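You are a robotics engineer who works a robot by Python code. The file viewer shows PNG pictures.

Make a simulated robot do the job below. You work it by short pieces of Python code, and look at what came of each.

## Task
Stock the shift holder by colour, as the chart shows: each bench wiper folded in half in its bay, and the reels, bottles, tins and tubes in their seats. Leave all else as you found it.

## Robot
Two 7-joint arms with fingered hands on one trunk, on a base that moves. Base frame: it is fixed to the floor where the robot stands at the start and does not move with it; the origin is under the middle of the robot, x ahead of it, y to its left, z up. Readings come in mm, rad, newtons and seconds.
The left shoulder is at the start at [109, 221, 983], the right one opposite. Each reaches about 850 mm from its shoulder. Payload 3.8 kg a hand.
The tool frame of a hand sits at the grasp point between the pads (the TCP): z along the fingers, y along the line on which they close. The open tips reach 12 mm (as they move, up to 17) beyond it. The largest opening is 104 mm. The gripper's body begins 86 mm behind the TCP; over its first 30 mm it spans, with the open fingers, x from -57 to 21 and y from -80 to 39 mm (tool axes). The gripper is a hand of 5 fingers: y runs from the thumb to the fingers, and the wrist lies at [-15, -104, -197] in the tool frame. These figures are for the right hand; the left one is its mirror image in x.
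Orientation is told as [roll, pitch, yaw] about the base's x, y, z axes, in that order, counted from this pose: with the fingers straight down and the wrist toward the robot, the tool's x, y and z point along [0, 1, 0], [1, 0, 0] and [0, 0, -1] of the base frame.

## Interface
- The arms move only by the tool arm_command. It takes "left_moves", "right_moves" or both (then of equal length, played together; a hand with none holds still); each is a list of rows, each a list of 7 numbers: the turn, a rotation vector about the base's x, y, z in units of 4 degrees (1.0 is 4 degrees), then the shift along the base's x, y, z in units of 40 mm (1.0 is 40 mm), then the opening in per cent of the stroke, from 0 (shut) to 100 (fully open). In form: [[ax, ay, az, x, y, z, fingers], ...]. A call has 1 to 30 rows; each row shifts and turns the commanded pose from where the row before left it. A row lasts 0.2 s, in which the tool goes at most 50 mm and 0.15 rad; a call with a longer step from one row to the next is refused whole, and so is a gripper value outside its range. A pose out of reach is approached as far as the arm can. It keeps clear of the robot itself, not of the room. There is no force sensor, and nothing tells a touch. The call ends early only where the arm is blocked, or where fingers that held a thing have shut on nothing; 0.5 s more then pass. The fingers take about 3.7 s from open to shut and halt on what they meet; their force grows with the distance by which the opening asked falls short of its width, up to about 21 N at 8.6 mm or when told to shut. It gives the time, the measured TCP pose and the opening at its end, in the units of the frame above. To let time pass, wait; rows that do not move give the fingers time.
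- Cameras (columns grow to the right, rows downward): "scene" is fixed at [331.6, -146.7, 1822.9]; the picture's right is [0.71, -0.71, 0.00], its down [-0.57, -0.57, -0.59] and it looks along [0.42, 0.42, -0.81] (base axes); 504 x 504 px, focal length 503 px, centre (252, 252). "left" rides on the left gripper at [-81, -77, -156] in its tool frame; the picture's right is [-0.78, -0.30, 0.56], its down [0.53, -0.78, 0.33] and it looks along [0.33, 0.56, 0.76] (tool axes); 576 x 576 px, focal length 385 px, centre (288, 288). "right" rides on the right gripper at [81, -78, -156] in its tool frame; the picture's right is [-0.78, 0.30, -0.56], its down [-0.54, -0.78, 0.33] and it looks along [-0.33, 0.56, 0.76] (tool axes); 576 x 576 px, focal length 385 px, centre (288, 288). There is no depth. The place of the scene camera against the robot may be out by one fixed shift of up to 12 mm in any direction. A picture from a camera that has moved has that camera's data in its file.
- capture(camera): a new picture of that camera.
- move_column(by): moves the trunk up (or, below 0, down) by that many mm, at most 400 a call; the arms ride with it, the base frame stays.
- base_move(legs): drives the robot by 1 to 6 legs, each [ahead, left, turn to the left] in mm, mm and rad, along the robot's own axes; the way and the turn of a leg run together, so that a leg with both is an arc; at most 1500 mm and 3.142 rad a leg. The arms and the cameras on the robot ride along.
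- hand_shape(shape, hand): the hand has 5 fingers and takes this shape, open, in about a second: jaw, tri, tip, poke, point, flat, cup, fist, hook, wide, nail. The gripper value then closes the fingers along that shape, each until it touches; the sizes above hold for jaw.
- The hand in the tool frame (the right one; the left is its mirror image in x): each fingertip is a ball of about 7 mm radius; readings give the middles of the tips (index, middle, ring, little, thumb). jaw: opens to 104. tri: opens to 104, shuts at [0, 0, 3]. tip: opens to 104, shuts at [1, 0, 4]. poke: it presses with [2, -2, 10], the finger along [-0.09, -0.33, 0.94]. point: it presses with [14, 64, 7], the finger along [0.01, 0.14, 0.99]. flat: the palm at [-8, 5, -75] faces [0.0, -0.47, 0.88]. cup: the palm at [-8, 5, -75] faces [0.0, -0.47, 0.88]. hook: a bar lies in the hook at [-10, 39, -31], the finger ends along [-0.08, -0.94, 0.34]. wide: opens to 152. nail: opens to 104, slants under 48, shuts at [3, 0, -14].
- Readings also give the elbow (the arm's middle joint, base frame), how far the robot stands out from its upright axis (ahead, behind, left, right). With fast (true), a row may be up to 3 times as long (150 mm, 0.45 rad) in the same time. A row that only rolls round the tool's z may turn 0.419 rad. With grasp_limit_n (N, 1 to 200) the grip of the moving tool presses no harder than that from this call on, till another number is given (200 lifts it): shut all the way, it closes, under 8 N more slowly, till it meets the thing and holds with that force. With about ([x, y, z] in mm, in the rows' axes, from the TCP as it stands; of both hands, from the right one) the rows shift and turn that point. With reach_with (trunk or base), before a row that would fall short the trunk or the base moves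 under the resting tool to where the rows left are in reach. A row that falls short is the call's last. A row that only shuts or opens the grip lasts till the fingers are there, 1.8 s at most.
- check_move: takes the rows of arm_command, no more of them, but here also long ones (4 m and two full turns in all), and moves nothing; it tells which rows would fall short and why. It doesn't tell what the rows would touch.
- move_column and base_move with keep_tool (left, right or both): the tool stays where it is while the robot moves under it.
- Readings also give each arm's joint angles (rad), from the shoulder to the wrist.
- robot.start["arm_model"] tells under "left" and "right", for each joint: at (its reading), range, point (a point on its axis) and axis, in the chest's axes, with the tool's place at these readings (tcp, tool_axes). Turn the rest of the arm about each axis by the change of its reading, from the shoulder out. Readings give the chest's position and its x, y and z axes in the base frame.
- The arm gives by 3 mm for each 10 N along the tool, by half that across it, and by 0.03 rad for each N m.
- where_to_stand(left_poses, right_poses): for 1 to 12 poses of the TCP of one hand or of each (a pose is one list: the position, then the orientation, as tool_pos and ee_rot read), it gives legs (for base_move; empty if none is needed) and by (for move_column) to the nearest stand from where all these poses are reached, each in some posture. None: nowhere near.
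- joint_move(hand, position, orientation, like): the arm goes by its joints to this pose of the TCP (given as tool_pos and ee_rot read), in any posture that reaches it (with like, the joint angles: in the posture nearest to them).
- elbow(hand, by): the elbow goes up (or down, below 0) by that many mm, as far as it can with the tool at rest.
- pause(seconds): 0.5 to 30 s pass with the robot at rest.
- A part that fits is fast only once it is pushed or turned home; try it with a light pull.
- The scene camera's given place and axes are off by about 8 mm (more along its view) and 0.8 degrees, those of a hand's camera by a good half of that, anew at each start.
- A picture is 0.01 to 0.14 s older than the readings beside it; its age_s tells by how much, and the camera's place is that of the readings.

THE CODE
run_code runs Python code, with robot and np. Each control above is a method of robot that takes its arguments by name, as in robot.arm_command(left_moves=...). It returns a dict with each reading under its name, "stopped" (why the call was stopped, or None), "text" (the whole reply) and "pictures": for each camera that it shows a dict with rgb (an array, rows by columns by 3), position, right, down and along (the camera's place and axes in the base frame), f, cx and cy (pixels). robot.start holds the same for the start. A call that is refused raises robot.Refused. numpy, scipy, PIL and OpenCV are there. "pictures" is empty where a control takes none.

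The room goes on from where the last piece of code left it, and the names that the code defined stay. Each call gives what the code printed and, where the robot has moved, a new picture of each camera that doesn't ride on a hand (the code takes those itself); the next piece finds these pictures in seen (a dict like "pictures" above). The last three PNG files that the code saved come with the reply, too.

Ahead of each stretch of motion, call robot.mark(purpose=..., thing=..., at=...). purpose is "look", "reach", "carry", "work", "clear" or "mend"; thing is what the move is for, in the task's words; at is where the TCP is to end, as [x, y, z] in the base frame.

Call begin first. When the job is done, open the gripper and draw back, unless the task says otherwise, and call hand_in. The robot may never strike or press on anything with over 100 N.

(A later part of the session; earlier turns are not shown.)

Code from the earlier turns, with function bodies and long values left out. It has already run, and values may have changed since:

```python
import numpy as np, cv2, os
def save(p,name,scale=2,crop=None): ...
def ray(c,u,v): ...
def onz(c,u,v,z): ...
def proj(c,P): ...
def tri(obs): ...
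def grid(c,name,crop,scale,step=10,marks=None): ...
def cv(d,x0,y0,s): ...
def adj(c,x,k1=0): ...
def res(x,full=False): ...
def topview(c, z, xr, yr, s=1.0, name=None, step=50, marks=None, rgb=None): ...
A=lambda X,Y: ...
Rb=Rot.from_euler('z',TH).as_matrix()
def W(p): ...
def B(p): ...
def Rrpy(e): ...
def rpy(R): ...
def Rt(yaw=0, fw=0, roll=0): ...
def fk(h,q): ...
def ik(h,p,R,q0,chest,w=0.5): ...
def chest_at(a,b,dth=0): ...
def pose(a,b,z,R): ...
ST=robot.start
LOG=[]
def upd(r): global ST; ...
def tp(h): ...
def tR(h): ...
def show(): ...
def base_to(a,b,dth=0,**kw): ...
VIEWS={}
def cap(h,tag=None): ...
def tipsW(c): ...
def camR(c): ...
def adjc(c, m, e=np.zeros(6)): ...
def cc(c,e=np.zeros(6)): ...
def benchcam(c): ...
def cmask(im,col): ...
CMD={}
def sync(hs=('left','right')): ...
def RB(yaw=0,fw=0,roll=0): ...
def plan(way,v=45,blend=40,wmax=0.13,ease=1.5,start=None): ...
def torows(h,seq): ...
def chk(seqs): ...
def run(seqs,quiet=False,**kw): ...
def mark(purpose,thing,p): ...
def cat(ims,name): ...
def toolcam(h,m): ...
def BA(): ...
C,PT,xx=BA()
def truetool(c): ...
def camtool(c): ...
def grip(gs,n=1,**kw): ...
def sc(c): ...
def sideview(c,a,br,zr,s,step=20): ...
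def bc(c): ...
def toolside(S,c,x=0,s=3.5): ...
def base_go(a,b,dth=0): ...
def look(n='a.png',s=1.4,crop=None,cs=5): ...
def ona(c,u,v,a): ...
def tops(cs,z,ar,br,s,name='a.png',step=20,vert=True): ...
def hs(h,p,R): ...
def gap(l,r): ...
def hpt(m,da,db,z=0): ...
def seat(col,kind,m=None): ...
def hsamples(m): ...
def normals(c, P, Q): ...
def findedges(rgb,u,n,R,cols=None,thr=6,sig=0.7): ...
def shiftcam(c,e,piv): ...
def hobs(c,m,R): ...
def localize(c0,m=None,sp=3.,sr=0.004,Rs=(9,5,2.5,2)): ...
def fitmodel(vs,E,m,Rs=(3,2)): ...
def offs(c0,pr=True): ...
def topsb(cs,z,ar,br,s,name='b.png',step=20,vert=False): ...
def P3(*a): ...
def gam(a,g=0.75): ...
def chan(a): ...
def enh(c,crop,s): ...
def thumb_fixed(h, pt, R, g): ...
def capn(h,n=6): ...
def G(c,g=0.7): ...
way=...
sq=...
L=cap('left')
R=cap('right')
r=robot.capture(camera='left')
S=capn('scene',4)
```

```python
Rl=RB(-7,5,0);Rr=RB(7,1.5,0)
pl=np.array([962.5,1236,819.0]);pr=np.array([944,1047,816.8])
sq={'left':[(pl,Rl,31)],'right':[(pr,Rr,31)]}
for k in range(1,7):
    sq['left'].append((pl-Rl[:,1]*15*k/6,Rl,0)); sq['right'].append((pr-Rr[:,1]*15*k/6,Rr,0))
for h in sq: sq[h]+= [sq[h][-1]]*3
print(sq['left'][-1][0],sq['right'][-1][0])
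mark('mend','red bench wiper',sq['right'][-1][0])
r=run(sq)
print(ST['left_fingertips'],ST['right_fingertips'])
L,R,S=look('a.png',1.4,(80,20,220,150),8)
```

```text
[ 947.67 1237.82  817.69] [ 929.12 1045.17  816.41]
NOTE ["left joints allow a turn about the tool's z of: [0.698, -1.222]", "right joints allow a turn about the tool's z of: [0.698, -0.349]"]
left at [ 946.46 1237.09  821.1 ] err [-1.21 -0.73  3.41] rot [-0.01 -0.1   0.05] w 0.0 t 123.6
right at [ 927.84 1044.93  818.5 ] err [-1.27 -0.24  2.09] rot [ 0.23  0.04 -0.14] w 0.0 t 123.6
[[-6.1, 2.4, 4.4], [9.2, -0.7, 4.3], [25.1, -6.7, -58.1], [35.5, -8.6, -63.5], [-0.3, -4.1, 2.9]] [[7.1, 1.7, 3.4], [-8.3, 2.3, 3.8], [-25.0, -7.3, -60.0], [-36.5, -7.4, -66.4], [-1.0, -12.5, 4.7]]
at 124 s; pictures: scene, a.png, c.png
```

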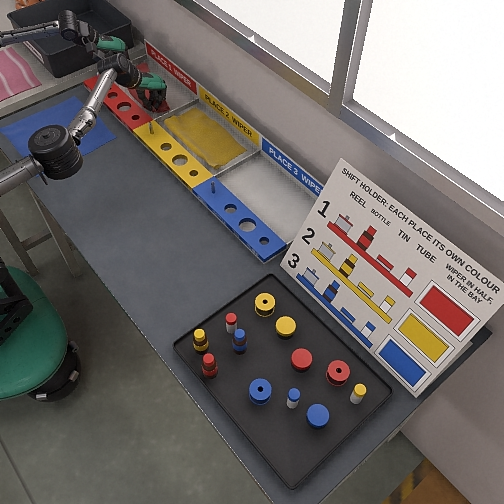

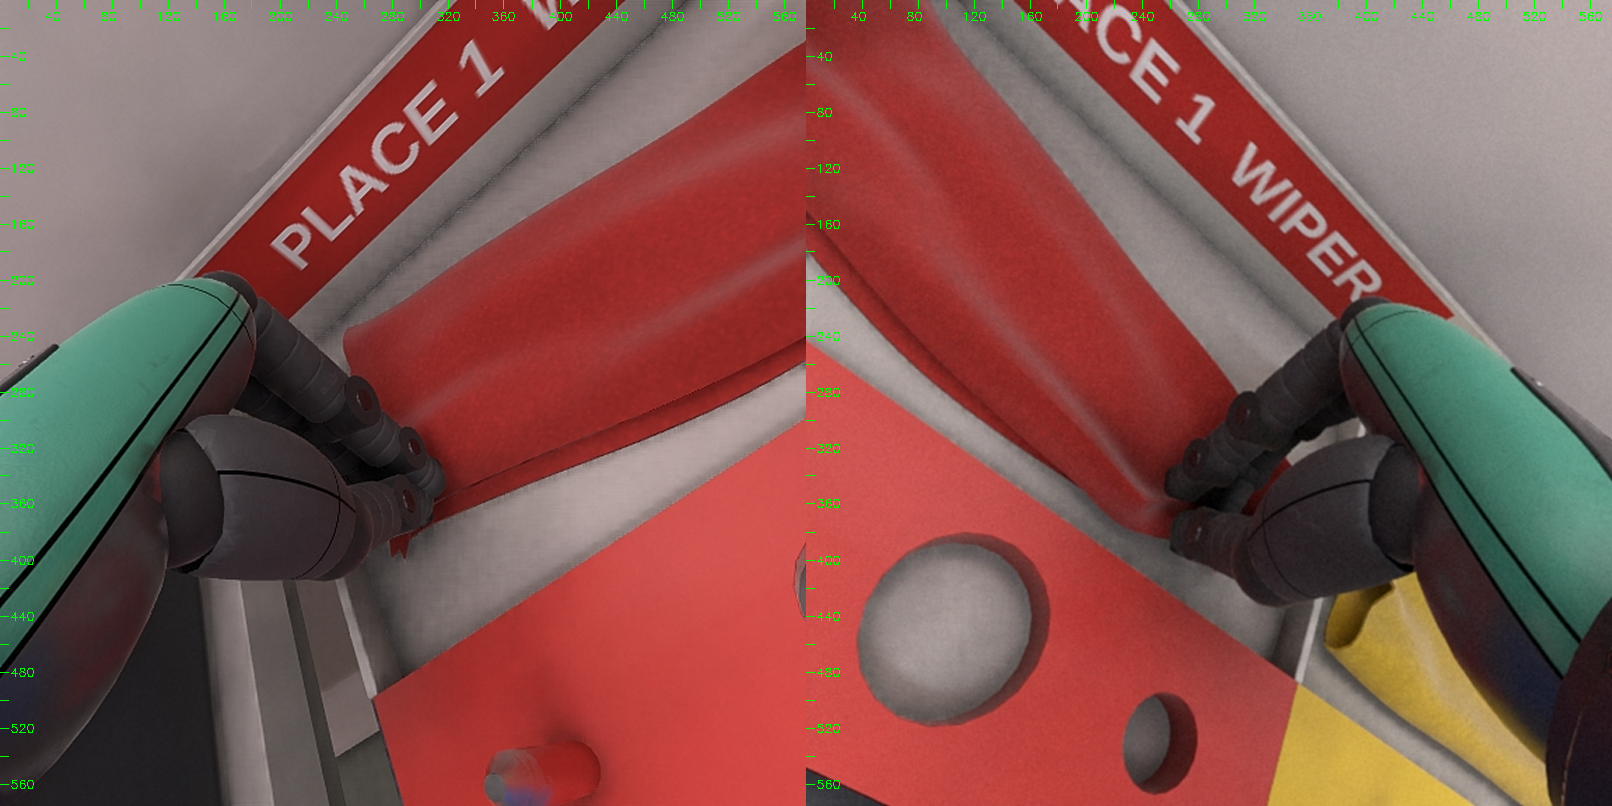

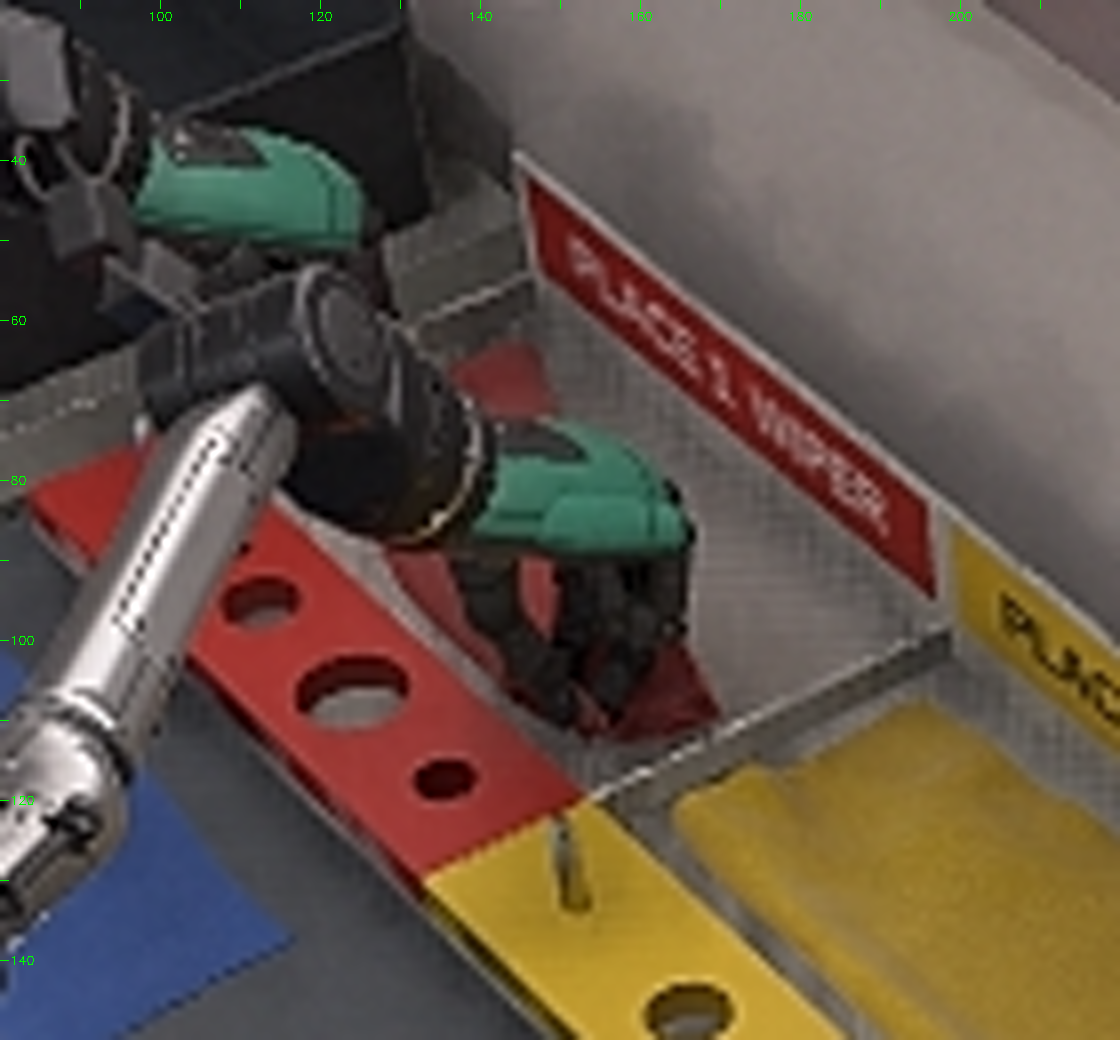

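```python
L=capn('left',4);R=capn('right',4);S=capn('scene',6)
tops([G(L),G(R)],809,(880,1070),(960,1290),4,'b.png')
cat([grid(G(L,.6),'a.png',(220,250,400,450),4,20),grid(G(R,.6),'a.png',(190,250,370,450),4,20)],'a.png')
grid(G(S,.6),'c.png',(135,85,185,125),22,5)
```

```text
at 124 s; pictures: b.png, a.png, c.png
```

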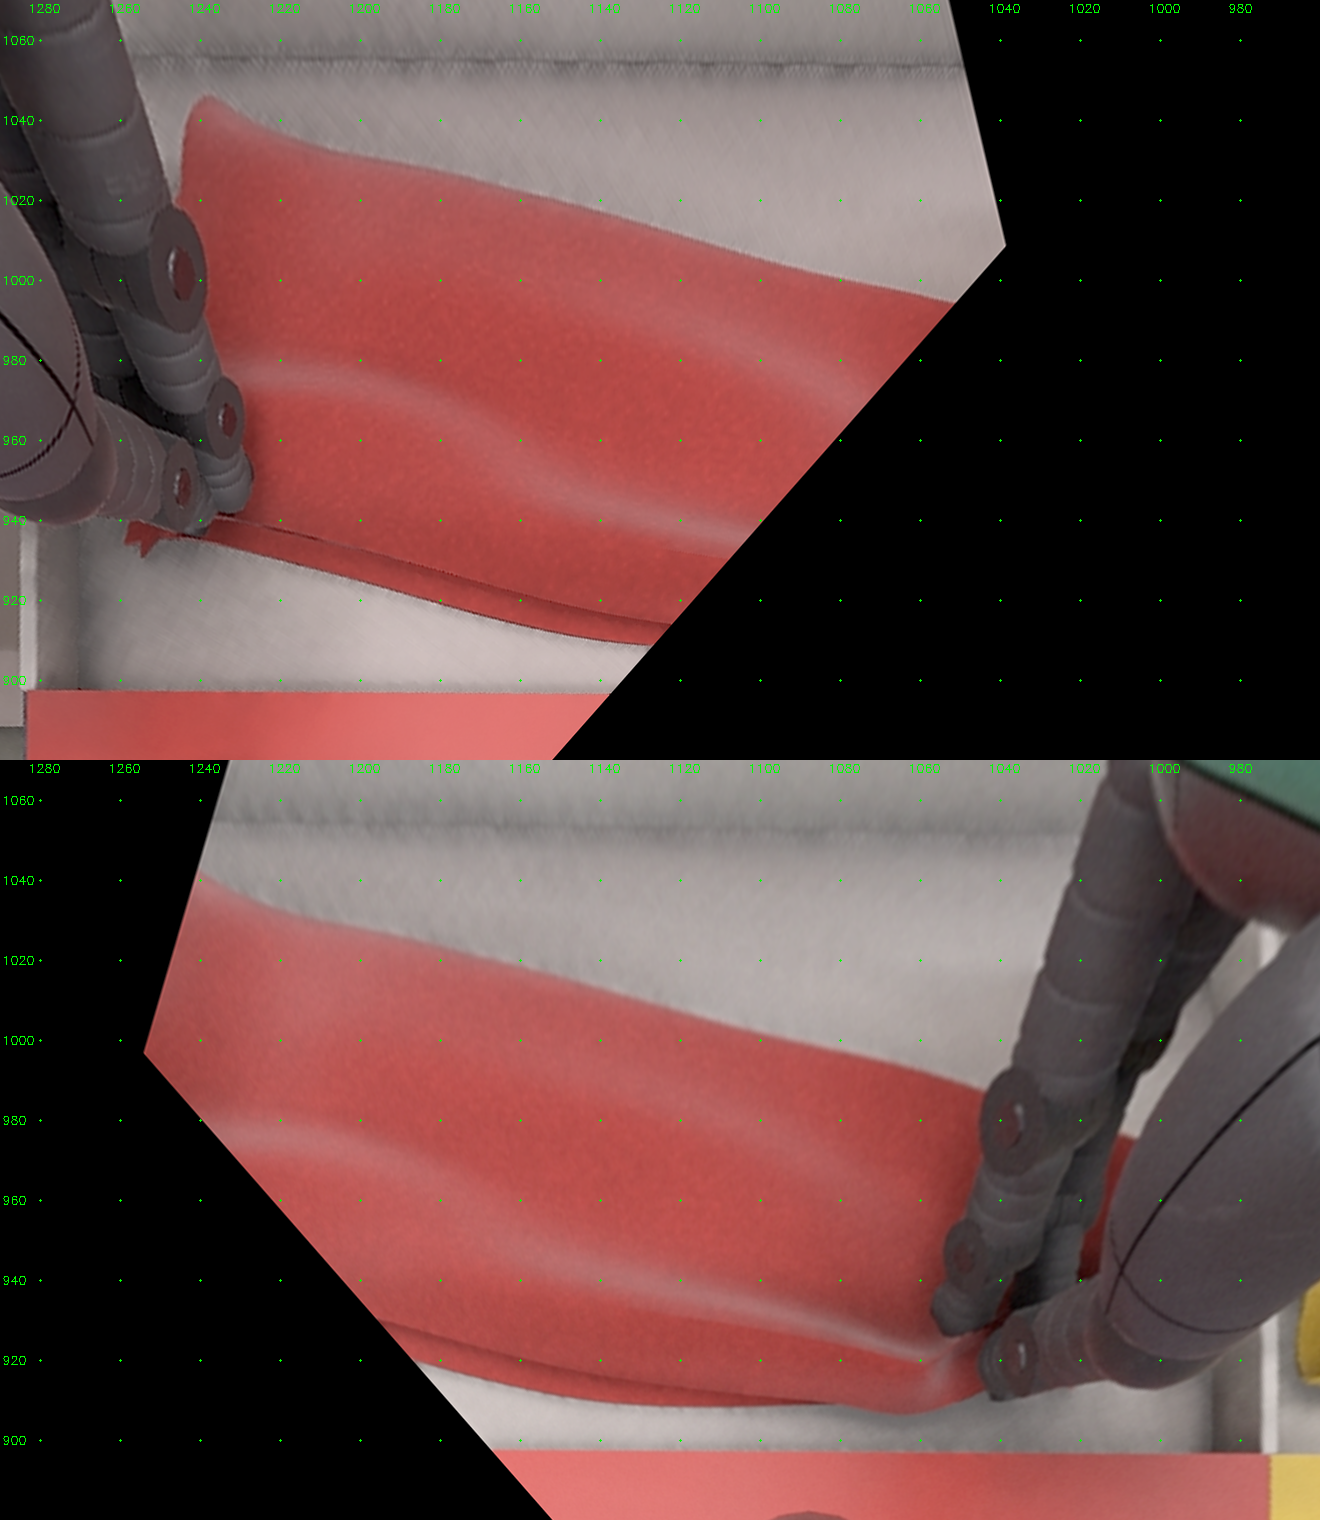

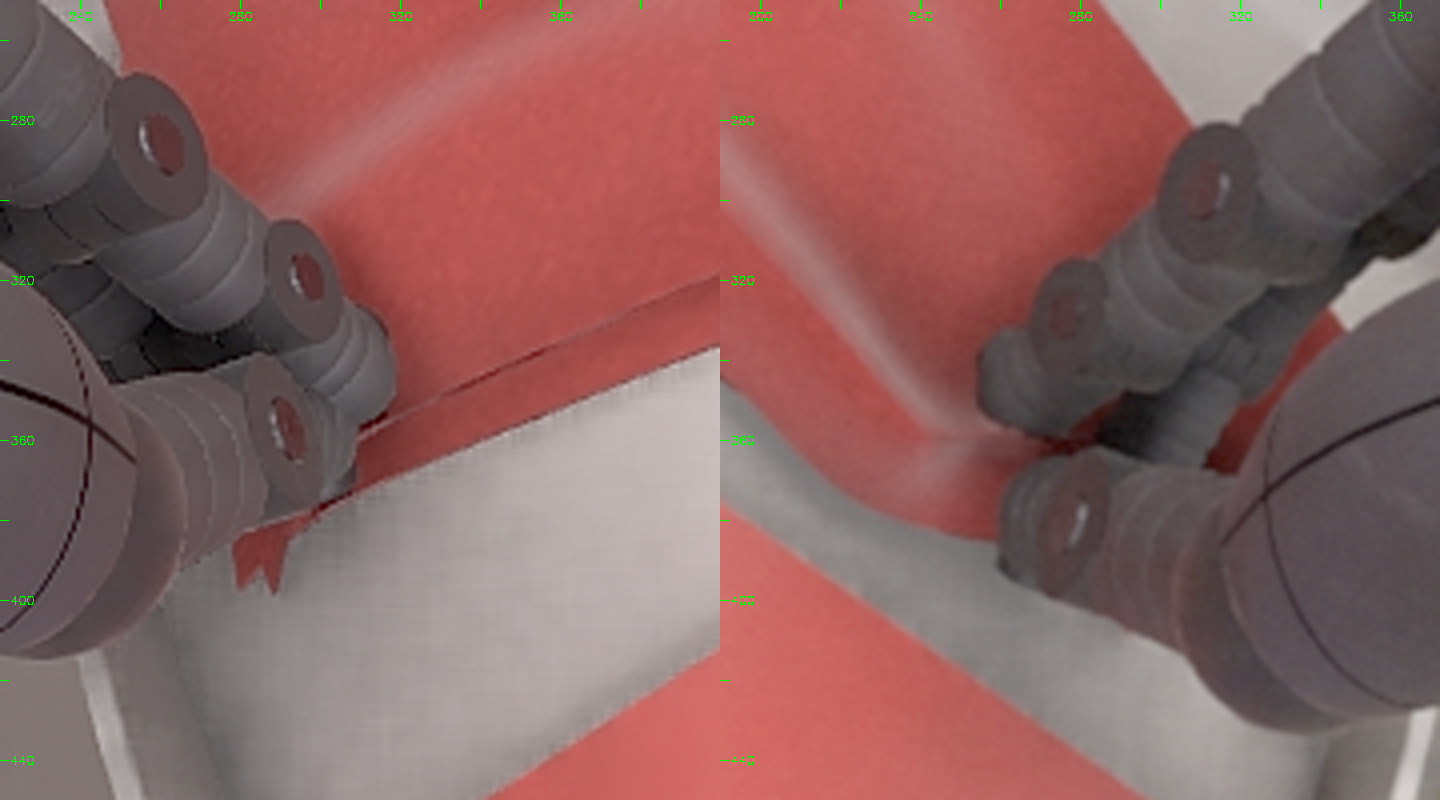

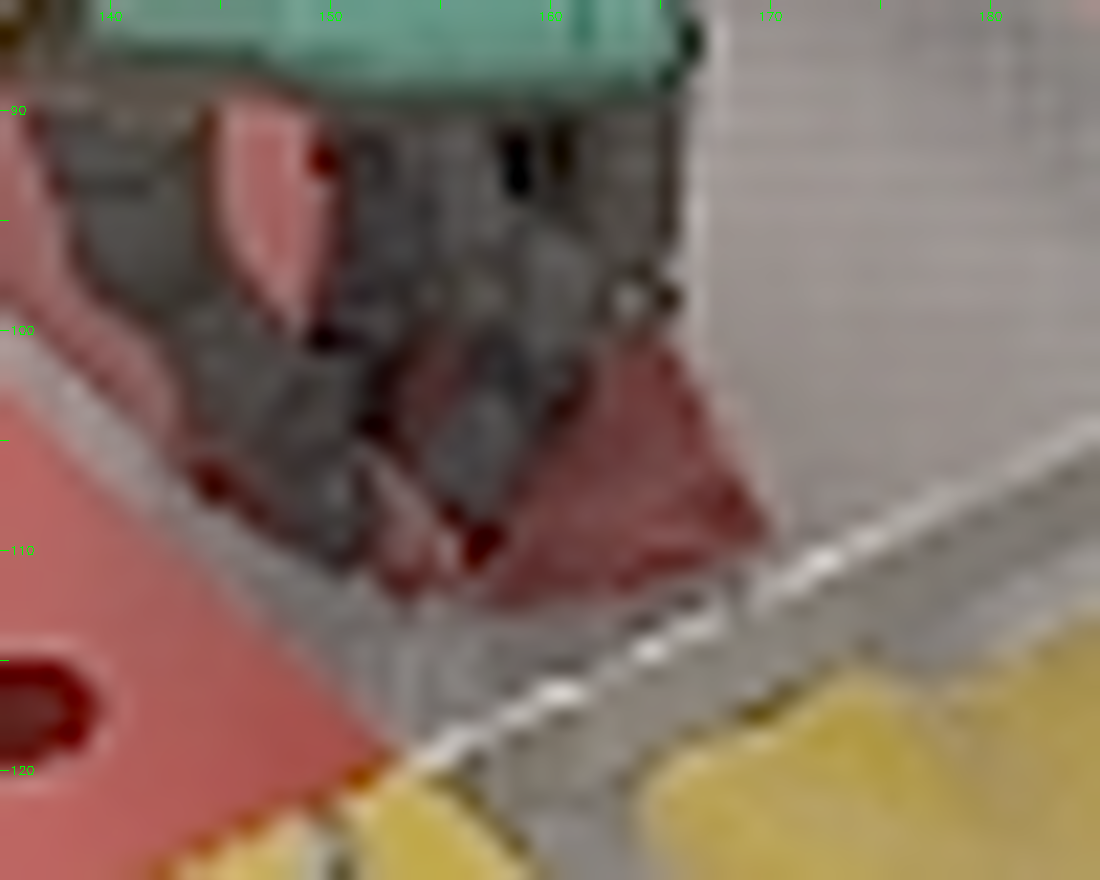

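```python
way={'left':[((949,1237,843),RB(-7,5,0),0)],'right':[((935,1046,843),RB(7,3,0),0)]}
sq=plan(way,v=10,blend=5)
mark('mend','red bench wiper',(935,1046,843))
r=run(sq)
print(ST['left_fingertips'],ST['right_fingertips'])
L,R,S=look('a.png',1.4,(80,20,220,150),8)
```

```text
NOTE ["left joints allow a turn about the tool's z of: [0.698, -1.222]", "right joints allow a turn about the tool's z of: [0.698, -0.349]"]
left at [ 949.24 1237.38  843.2 ] err [0.24 0.38 0.2 ] rot [0.12 0.   0.06] w 0.0 t 125.8
right at [ 934.71 1045.65  843.  ] err [-0.29 -0.35  0.  ] rot [ 0.08  0.32 -0.14] w 0.0 t 125.8
[[-8.0, 4.2, 4.7], [7.9, 1.8, 4.0], [24.8, -6.4, -60.1], [35.3, -6.8, -65.5], [-0.7, -2.6, 3.2]] [[9.7, -0.6, 3.5], [-9.0, 1.0, 4.9], [-24.9, -3.6, -65.1], [-36.8, -4.9, -69.8], [1.3, -13.7, 4.3]]
at 127 s; pictures: scene, a.png, c.png
```

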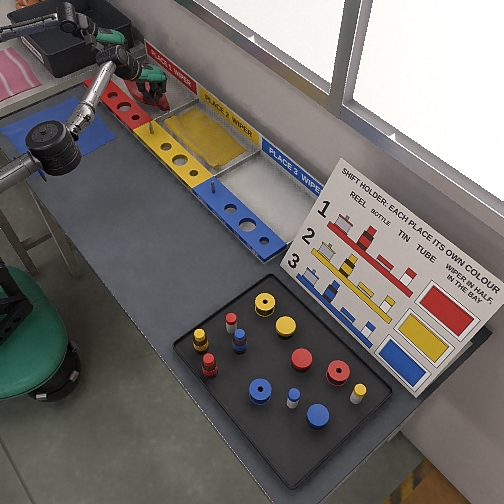

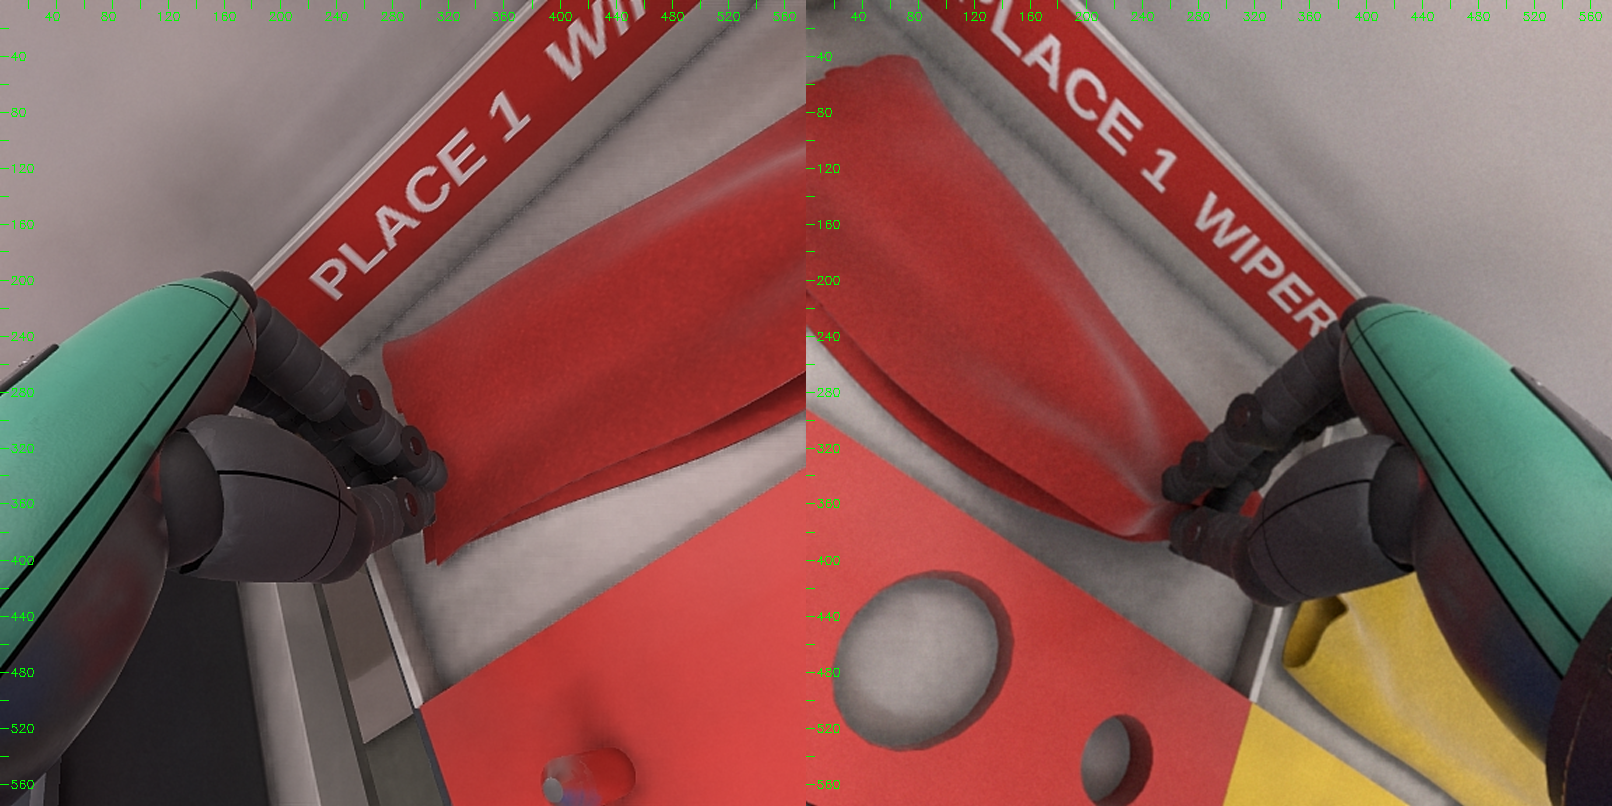

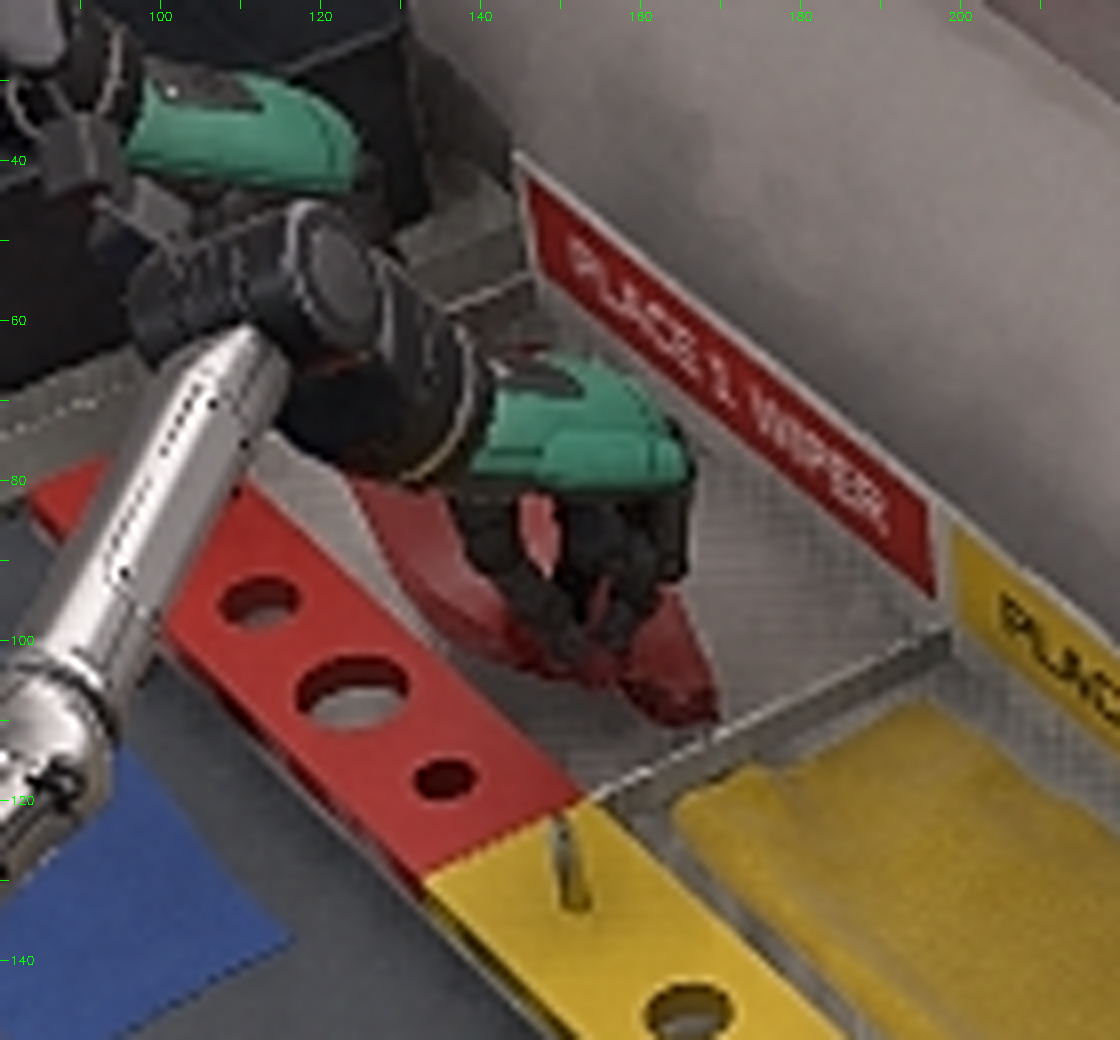

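```python
tops([G(L),G(R)],810,(880,1070),(960,1290),4,'b.png')
for pl,yaw in(((965,1218,822),-7),((965,1218,822),-10),((965,1218,822),-13)):
    print(yaw,gap((np.array(pl),RB(yaw,5,0)),(CMD['right'][0],CMD['right'][1])))
```

```text
-7 (np.float64(10.7), (np.int64(0), np.int64(0)))
-10 (np.float64(13.6), (np.int64(0), np.int64(0)))
-13 (np.float64(17.4), (np.int64(0), np.int64(0)))
at 127 s; pictures: b.png
```

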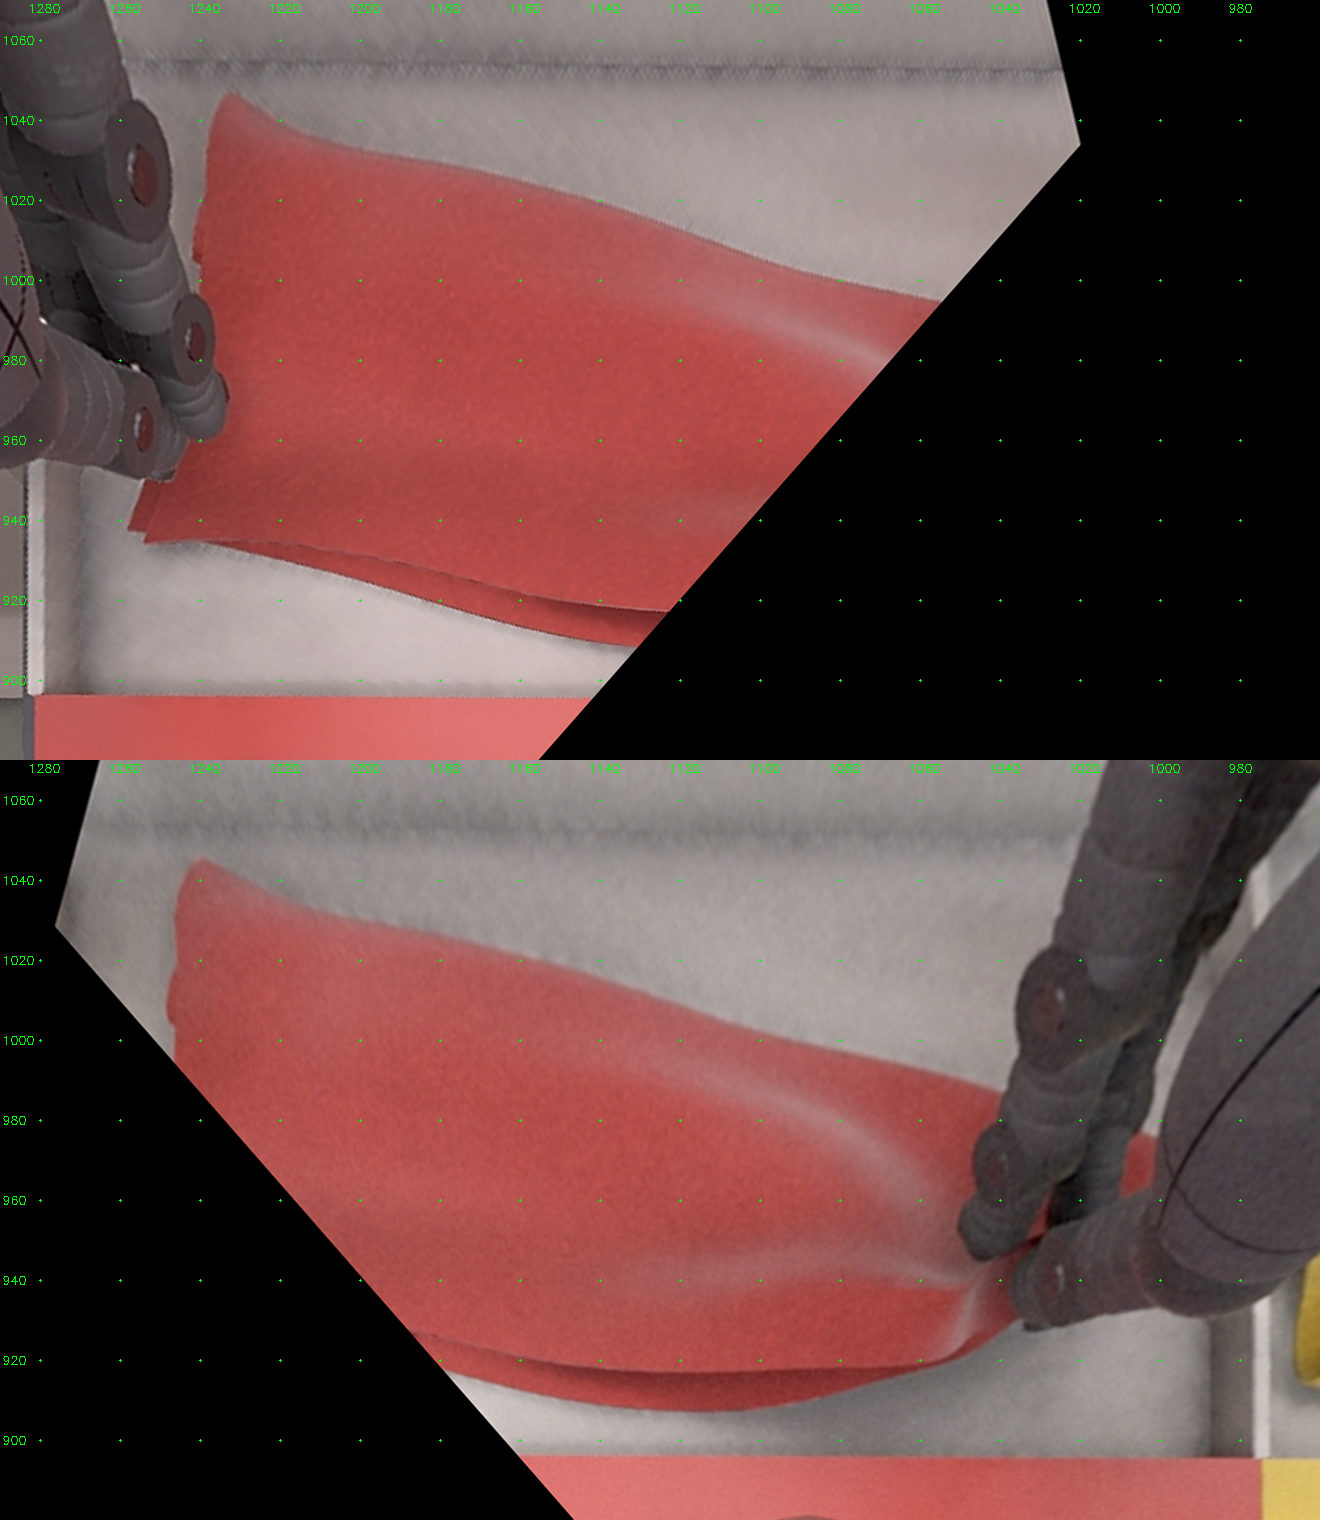

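```python
Rl=RB(-13,3,0)
way={'left':[((963.5,1219,838),Rl,43),((963.5,1219,821.0),Rl,43)],'right':[((938,1045,843),RB(10,3,0),0),(None,None,None)]}
sq=plan(way,v=[4.5,7],blend=4,ease=1)
n=len(sq['left']); print(n,[round(s[2]) for s in sq['left']],[round(s[0][2]) for s in sq['left']])
sq['left']=[(p,R_,43) for p,R_,g in sq['left']]
print([gap((l[0],l[1]),(r[0],r[1]))[0] for l,r in zip(sq['left'],sq['right'])])
mark('mend','red bench wiper',(963.5,1219,821))
r=run(sq)
print(ST['left_fingertips'],ST['right_fingertips'])
L=capn('left',3)
grid(G(L),'a.png',(200,230,420,460),5,20)
```

```text
9 [4, 11, 19, 27, 34, 42, 43, 43, 43] [843, 842, 841, 840, 839, 837, 831, 824, 821]
[np.float64(18.1), np.float64(18.2), np.float64(18.4), np.float64(18.7), np.float64(19.1), np.float64(19.7), np.float64(20.7), np.float64(22.2), np.float64(23.2)]
NOTE ["left joints allow a turn about the tool's z of: [0.524, -1.047]", "right joints allow a turn about the tool's z of: [0.698, -0.175]"]
left at [ 963.41 1218.14  822.  ] err [-0.09 -0.86  1.  ] rot [-0.05 -0.2  -0.14] w 45.0 t 129.4
right at [ 937.57 1044.24  842.7 ] err [-0.43 -0.76 -0.3 ] rot [-0.19  0.1  -0.17] w 0.0 t 129.4
[[-8.9, 30.0, 3.5], [9.2, 29.1, 4.1], [25.3, -7.9, -54.2], [36.1, -8.5, -61.7], [-0.3, -29.8, 3.3]] [[9.7, -0.6, 3.5], [-9.0, 1.0, 4.9], [-24.9, -3.6, -65.1], [-36.8, -4.9, -69.8], [1.3, -13.7, 4.3]]
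at 129 s; pictures: scene, a.png
```

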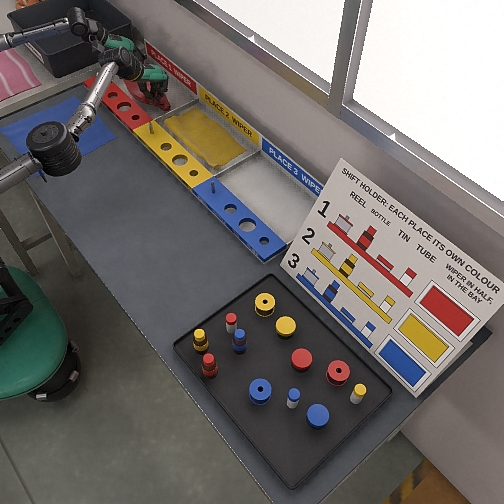

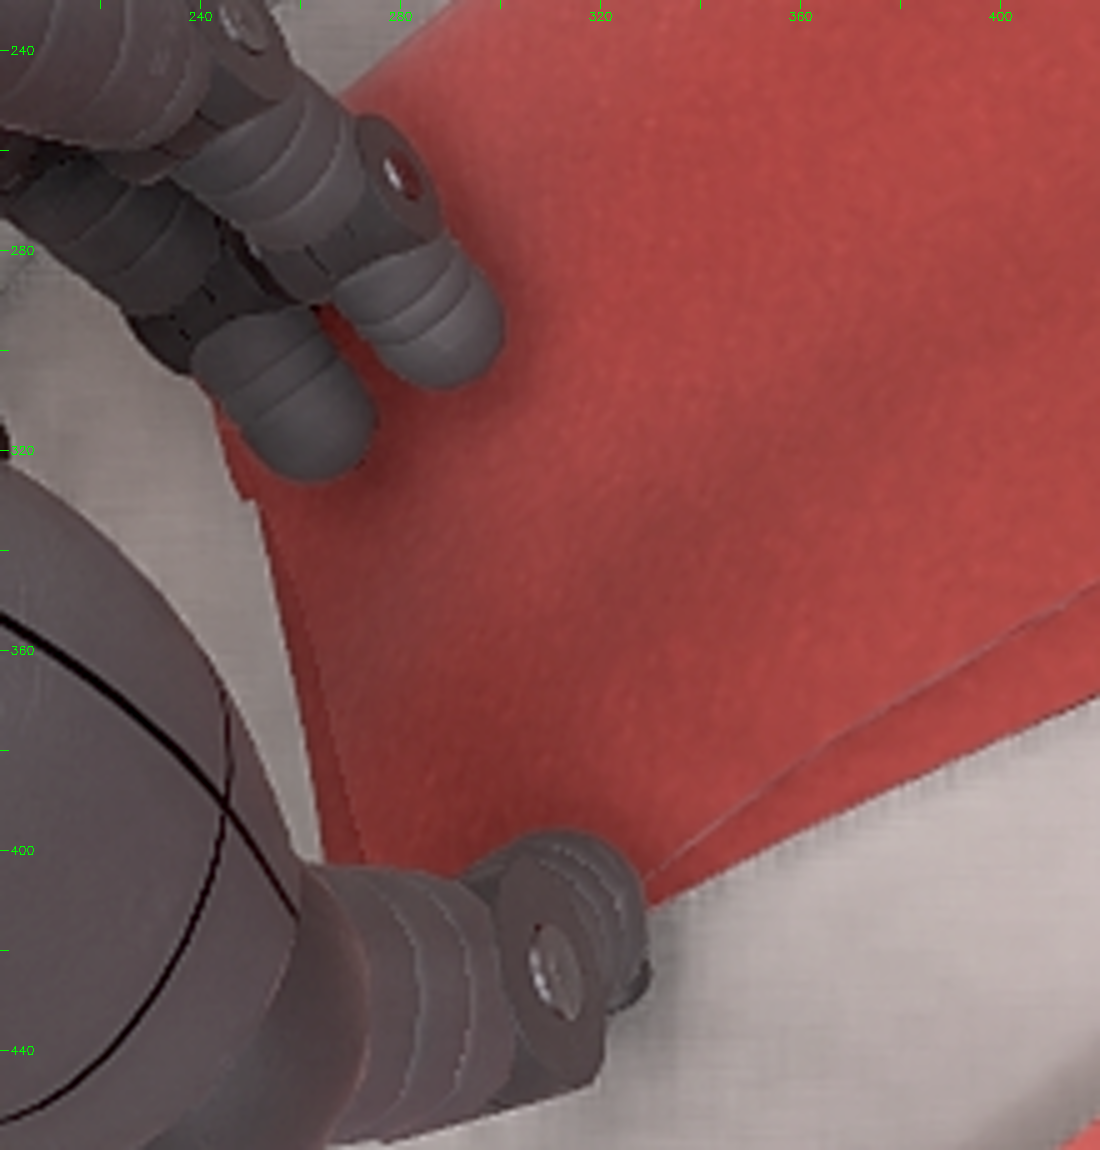

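```python
r=run({'left':[(np.array([964,1219,819.3]),RB(-13,4,0),43)]})
print(ST['left_fingertips'])
for h in ['left']:
    T=np.array(ST[h+'_fingertips']); print(np.round(B(tp(h))+T[[0,1,4]]@(Rb.T@tR(h)).T,1))
```

```text
NOTE ["left joints allow a turn about the tool's z of: [0.524, -1.047]"]
left at [ 963.32 1218.03  821.8 ] err [-0.68 -0.97  2.5 ] rot [ 0.27  0.16 -0.12] w 45.0 t 129.9
[[-8.9, 30.0, 3.5], [9.2, 29.1, 4.1], [25.3, -7.9, -54.2], [36.1, -8.5, -61.7], [-0.3, -29.8, 3.3]]
[[ 990.7 1202.5  820.3]
 [ 994.  1220.3  819.7]
 [ 934.5 1224.5  816.5]]
at 130 s; pictures: scene
```

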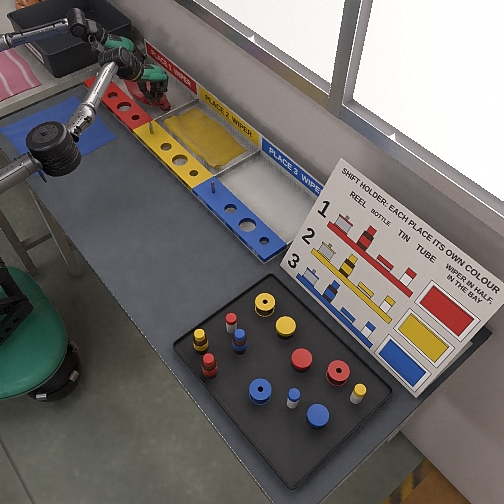

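```python
r=run({'left':[(np.array([963.5,1219,819.5]),RB(-13,0,0),43)]})
def tipsb(h):
    T=np.array(ST[h+'_fingertips']); return np.round(B(tp(h))+T[[0,1,4]]@(Rb.T@tR(h)).T,1)
print(ST['left_fingertips']); print(tipsb('left'))
```

```text
NOTE ["left joints allow a turn about the tool's z of: [0.349, -0.873]"]
left at [ 963.89 1218.29  822.3 ] err [ 0.39 -0.71  2.8 ] rot [-0.06 -0.28 -0.2 ] w 43.9 t 130.7
[[-9.7, 29.2, 5.0], [9.2, 29.1, 4.1], [25.3, -7.9, -54.2], [36.1, -8.5, -61.7], [-0.6, -31.8, 3.9]]
[[ 990.1 1202.2  817.4]
 [ 994.3 1220.6  818.3]
 [ 932.8 1225.   818.2]]
at 131 s; pictures: scene
```

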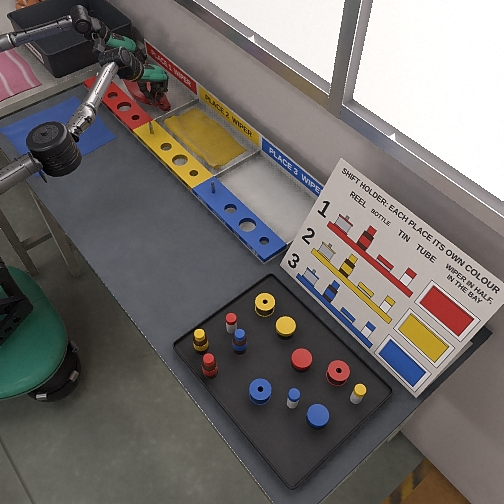

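```python
S=capn('scene',6); Sb=bc(S); S0=robot.start['pictures']['scene']
cat([grid(G(S0),'c.png',(0,0,150,130),5.5),grid(G(S),'c.png',(0,0,150,130),5.5)],'c.png')
print('elbow',B(ST['left_elbow']),'wrist',B(tp('left'))+Rb.T@tR('left')@np.array([15,-104,-197]))
for z in (800,830,860,890):
    print(z,'table edge',onz(Sb,0,108,z).round(),onz(Sb,100,67,z).round(),'bin foot',onz(Sb,57,77,z).round())
for z in (900,940,980,1020): print(z,'rim',onz(Sb,48,56,z).round(),onz(Sb,130,22,z).round())
print(list(VIEWS.keys()),list(PT.keys()))
```

```text
elbow [ 550.52 1347.31  980.2 ] wrist [ 865.11 1256.87 1018.78]
800 table edge [ 567. 1346.  800.] [ 911. 1341.  800.] bin foot [ 775. 1379.  800.]
830 table edge [ 561. 1302.  830.] [ 894. 1297.  830.] bin foot [ 762. 1335.  830.]
860 table edge [ 554. 1259.  860.] [ 877. 1254.  860.] bin foot [ 750. 1291.  860.]
890 table edge [ 547. 1215.  890.] [ 861. 1211.  890.] bin foot [ 737. 1246.  890.]
900 rim [ 760. 1344.  900.] [1056. 1353.  900.]
940 rim [ 742. 1280.  940.] [1024. 1288.  940.]
980 rim [ 723. 1216.  980.] [ 993. 1224.  980.]
1020 rim [ 705. 1152. 1020.] [ 961. 1159. 1020.]
['L1', 'R1', 'S0', 'L0', 'R0', 'L2', 'R2', 'L3', 'R3', 'L6', 'R6', 'L7', 'R7', 'L9', 'R9'] ['bbBL', 'bbBR', 'bbTL', 'bbTR', 'bbot', 'bcFL', 'bcTL', 'bcTR', 'blBL', 'blBR', 'blTR', 'bpFL', 'bpFR', 'bpNL', 'bpNR', 'brBL', 'brBR', 'brTL', 'brTR', 'breel', 'btTL', 'btTR', 'btin', 'btube', 'chBL', 'chBR', 'h_bbot', 'h_btin', 'h_btube', 'h_ybot', 'h_ytin', 'h_ytube', 'pin_b', 'rbBR', 'rbTR', 'rbot', 'rcFL', 'rcFR', 'rlBR', 'rrBL', 'rreel', 'rtin', 'rtube', 'ybBL', 'ybBR', 'ybTL', 'ybTR', 'ybot', 'ycFL', 'ycFR', 'ycNR', 'ylBR', 'ylTR', 'ypNL', 'yrBL', 'yrTL', 'yreel', 'ytin', 'ytube']
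at 131 s; pictures: c.png
```

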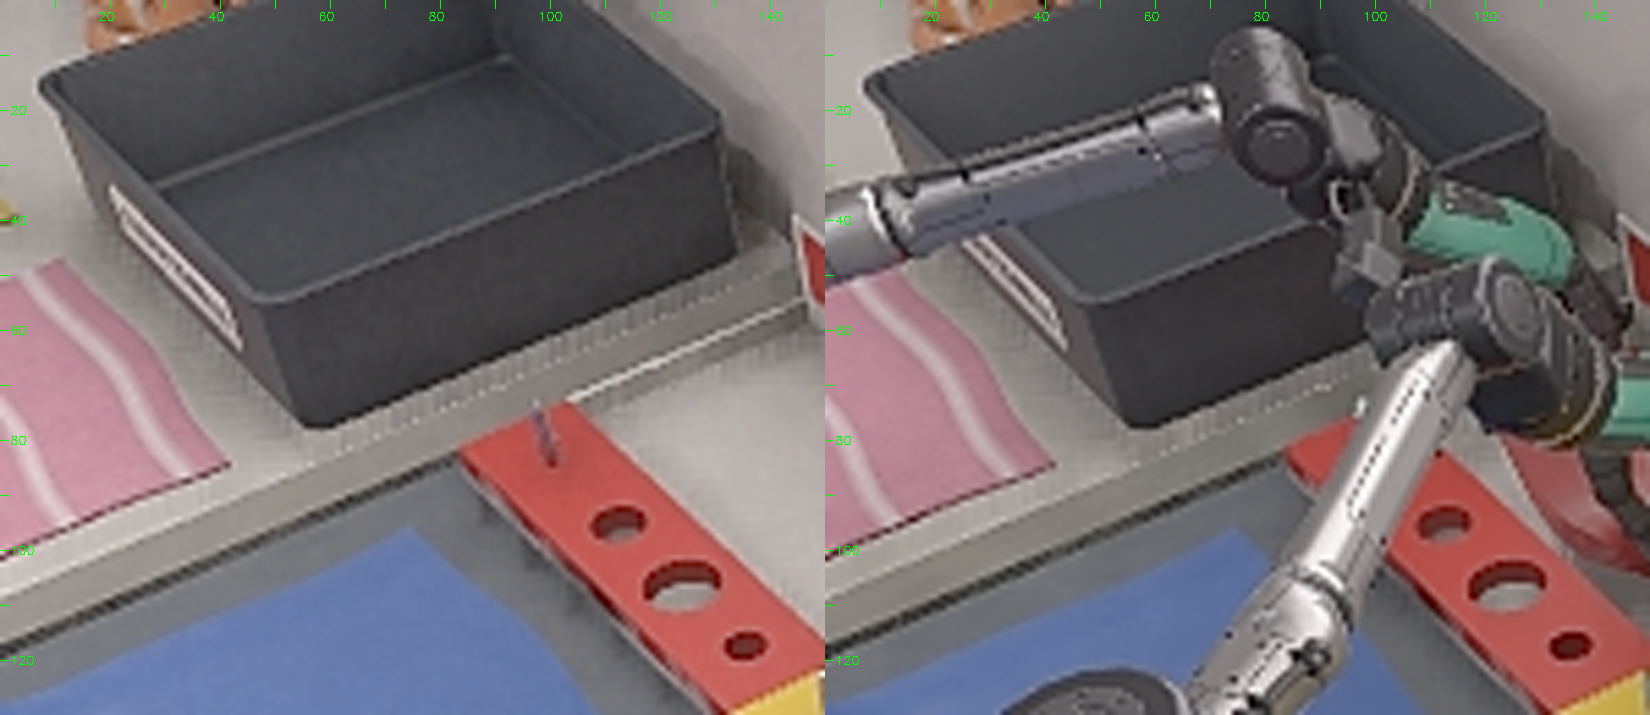

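```python
Rl=RB(-13,1.3,0); pl=np.array([963.5,1219,820.6]); d=Rl[:,1]*[1,1,0]
sq={'left':[(pl,Rl,43)]+[(pl-d*19*k/8,Rl,0) for k in range(1,9)]}
sq['left']+=[sq['left'][-1]]*2
print(gap(sq['left'][-1][:2],CMD['right'][:2]))
mark('mend','red bench wiper',sq['left'][-1][0])
r=run(sq)
print(ST['left_fingertips']); print(tipsb('left'))
L,R,S=look('a.png',1.4,(80,20,220,150),8)
```

```text
(np.float64(22.3), (np.int64(0), np.int64(0)))
NOTE ["left joints allow a turn about the tool's z of: [0.524, -1.222]"]
left at [ 944.92 1222.86  822.9 ] err [-0.07 -0.42  2.3 ] rot [ 0.23 -0.01  0.04] w 0.0 t 133.4
[[-9.7, 0.8, 4.0], [11.0, 1.4, 1.6], [24.6, -6.9, -58.1], [36.2, -8.1, -63.9], [1.2, -12.2, 4.4]]
[[ 943.6 1213.2  818.9]
 [ 948.8 1233.3  821.4]
 [ 933.4 1226.8  818.2]]
at 134 s; pictures: scene, a.png, c.png
```

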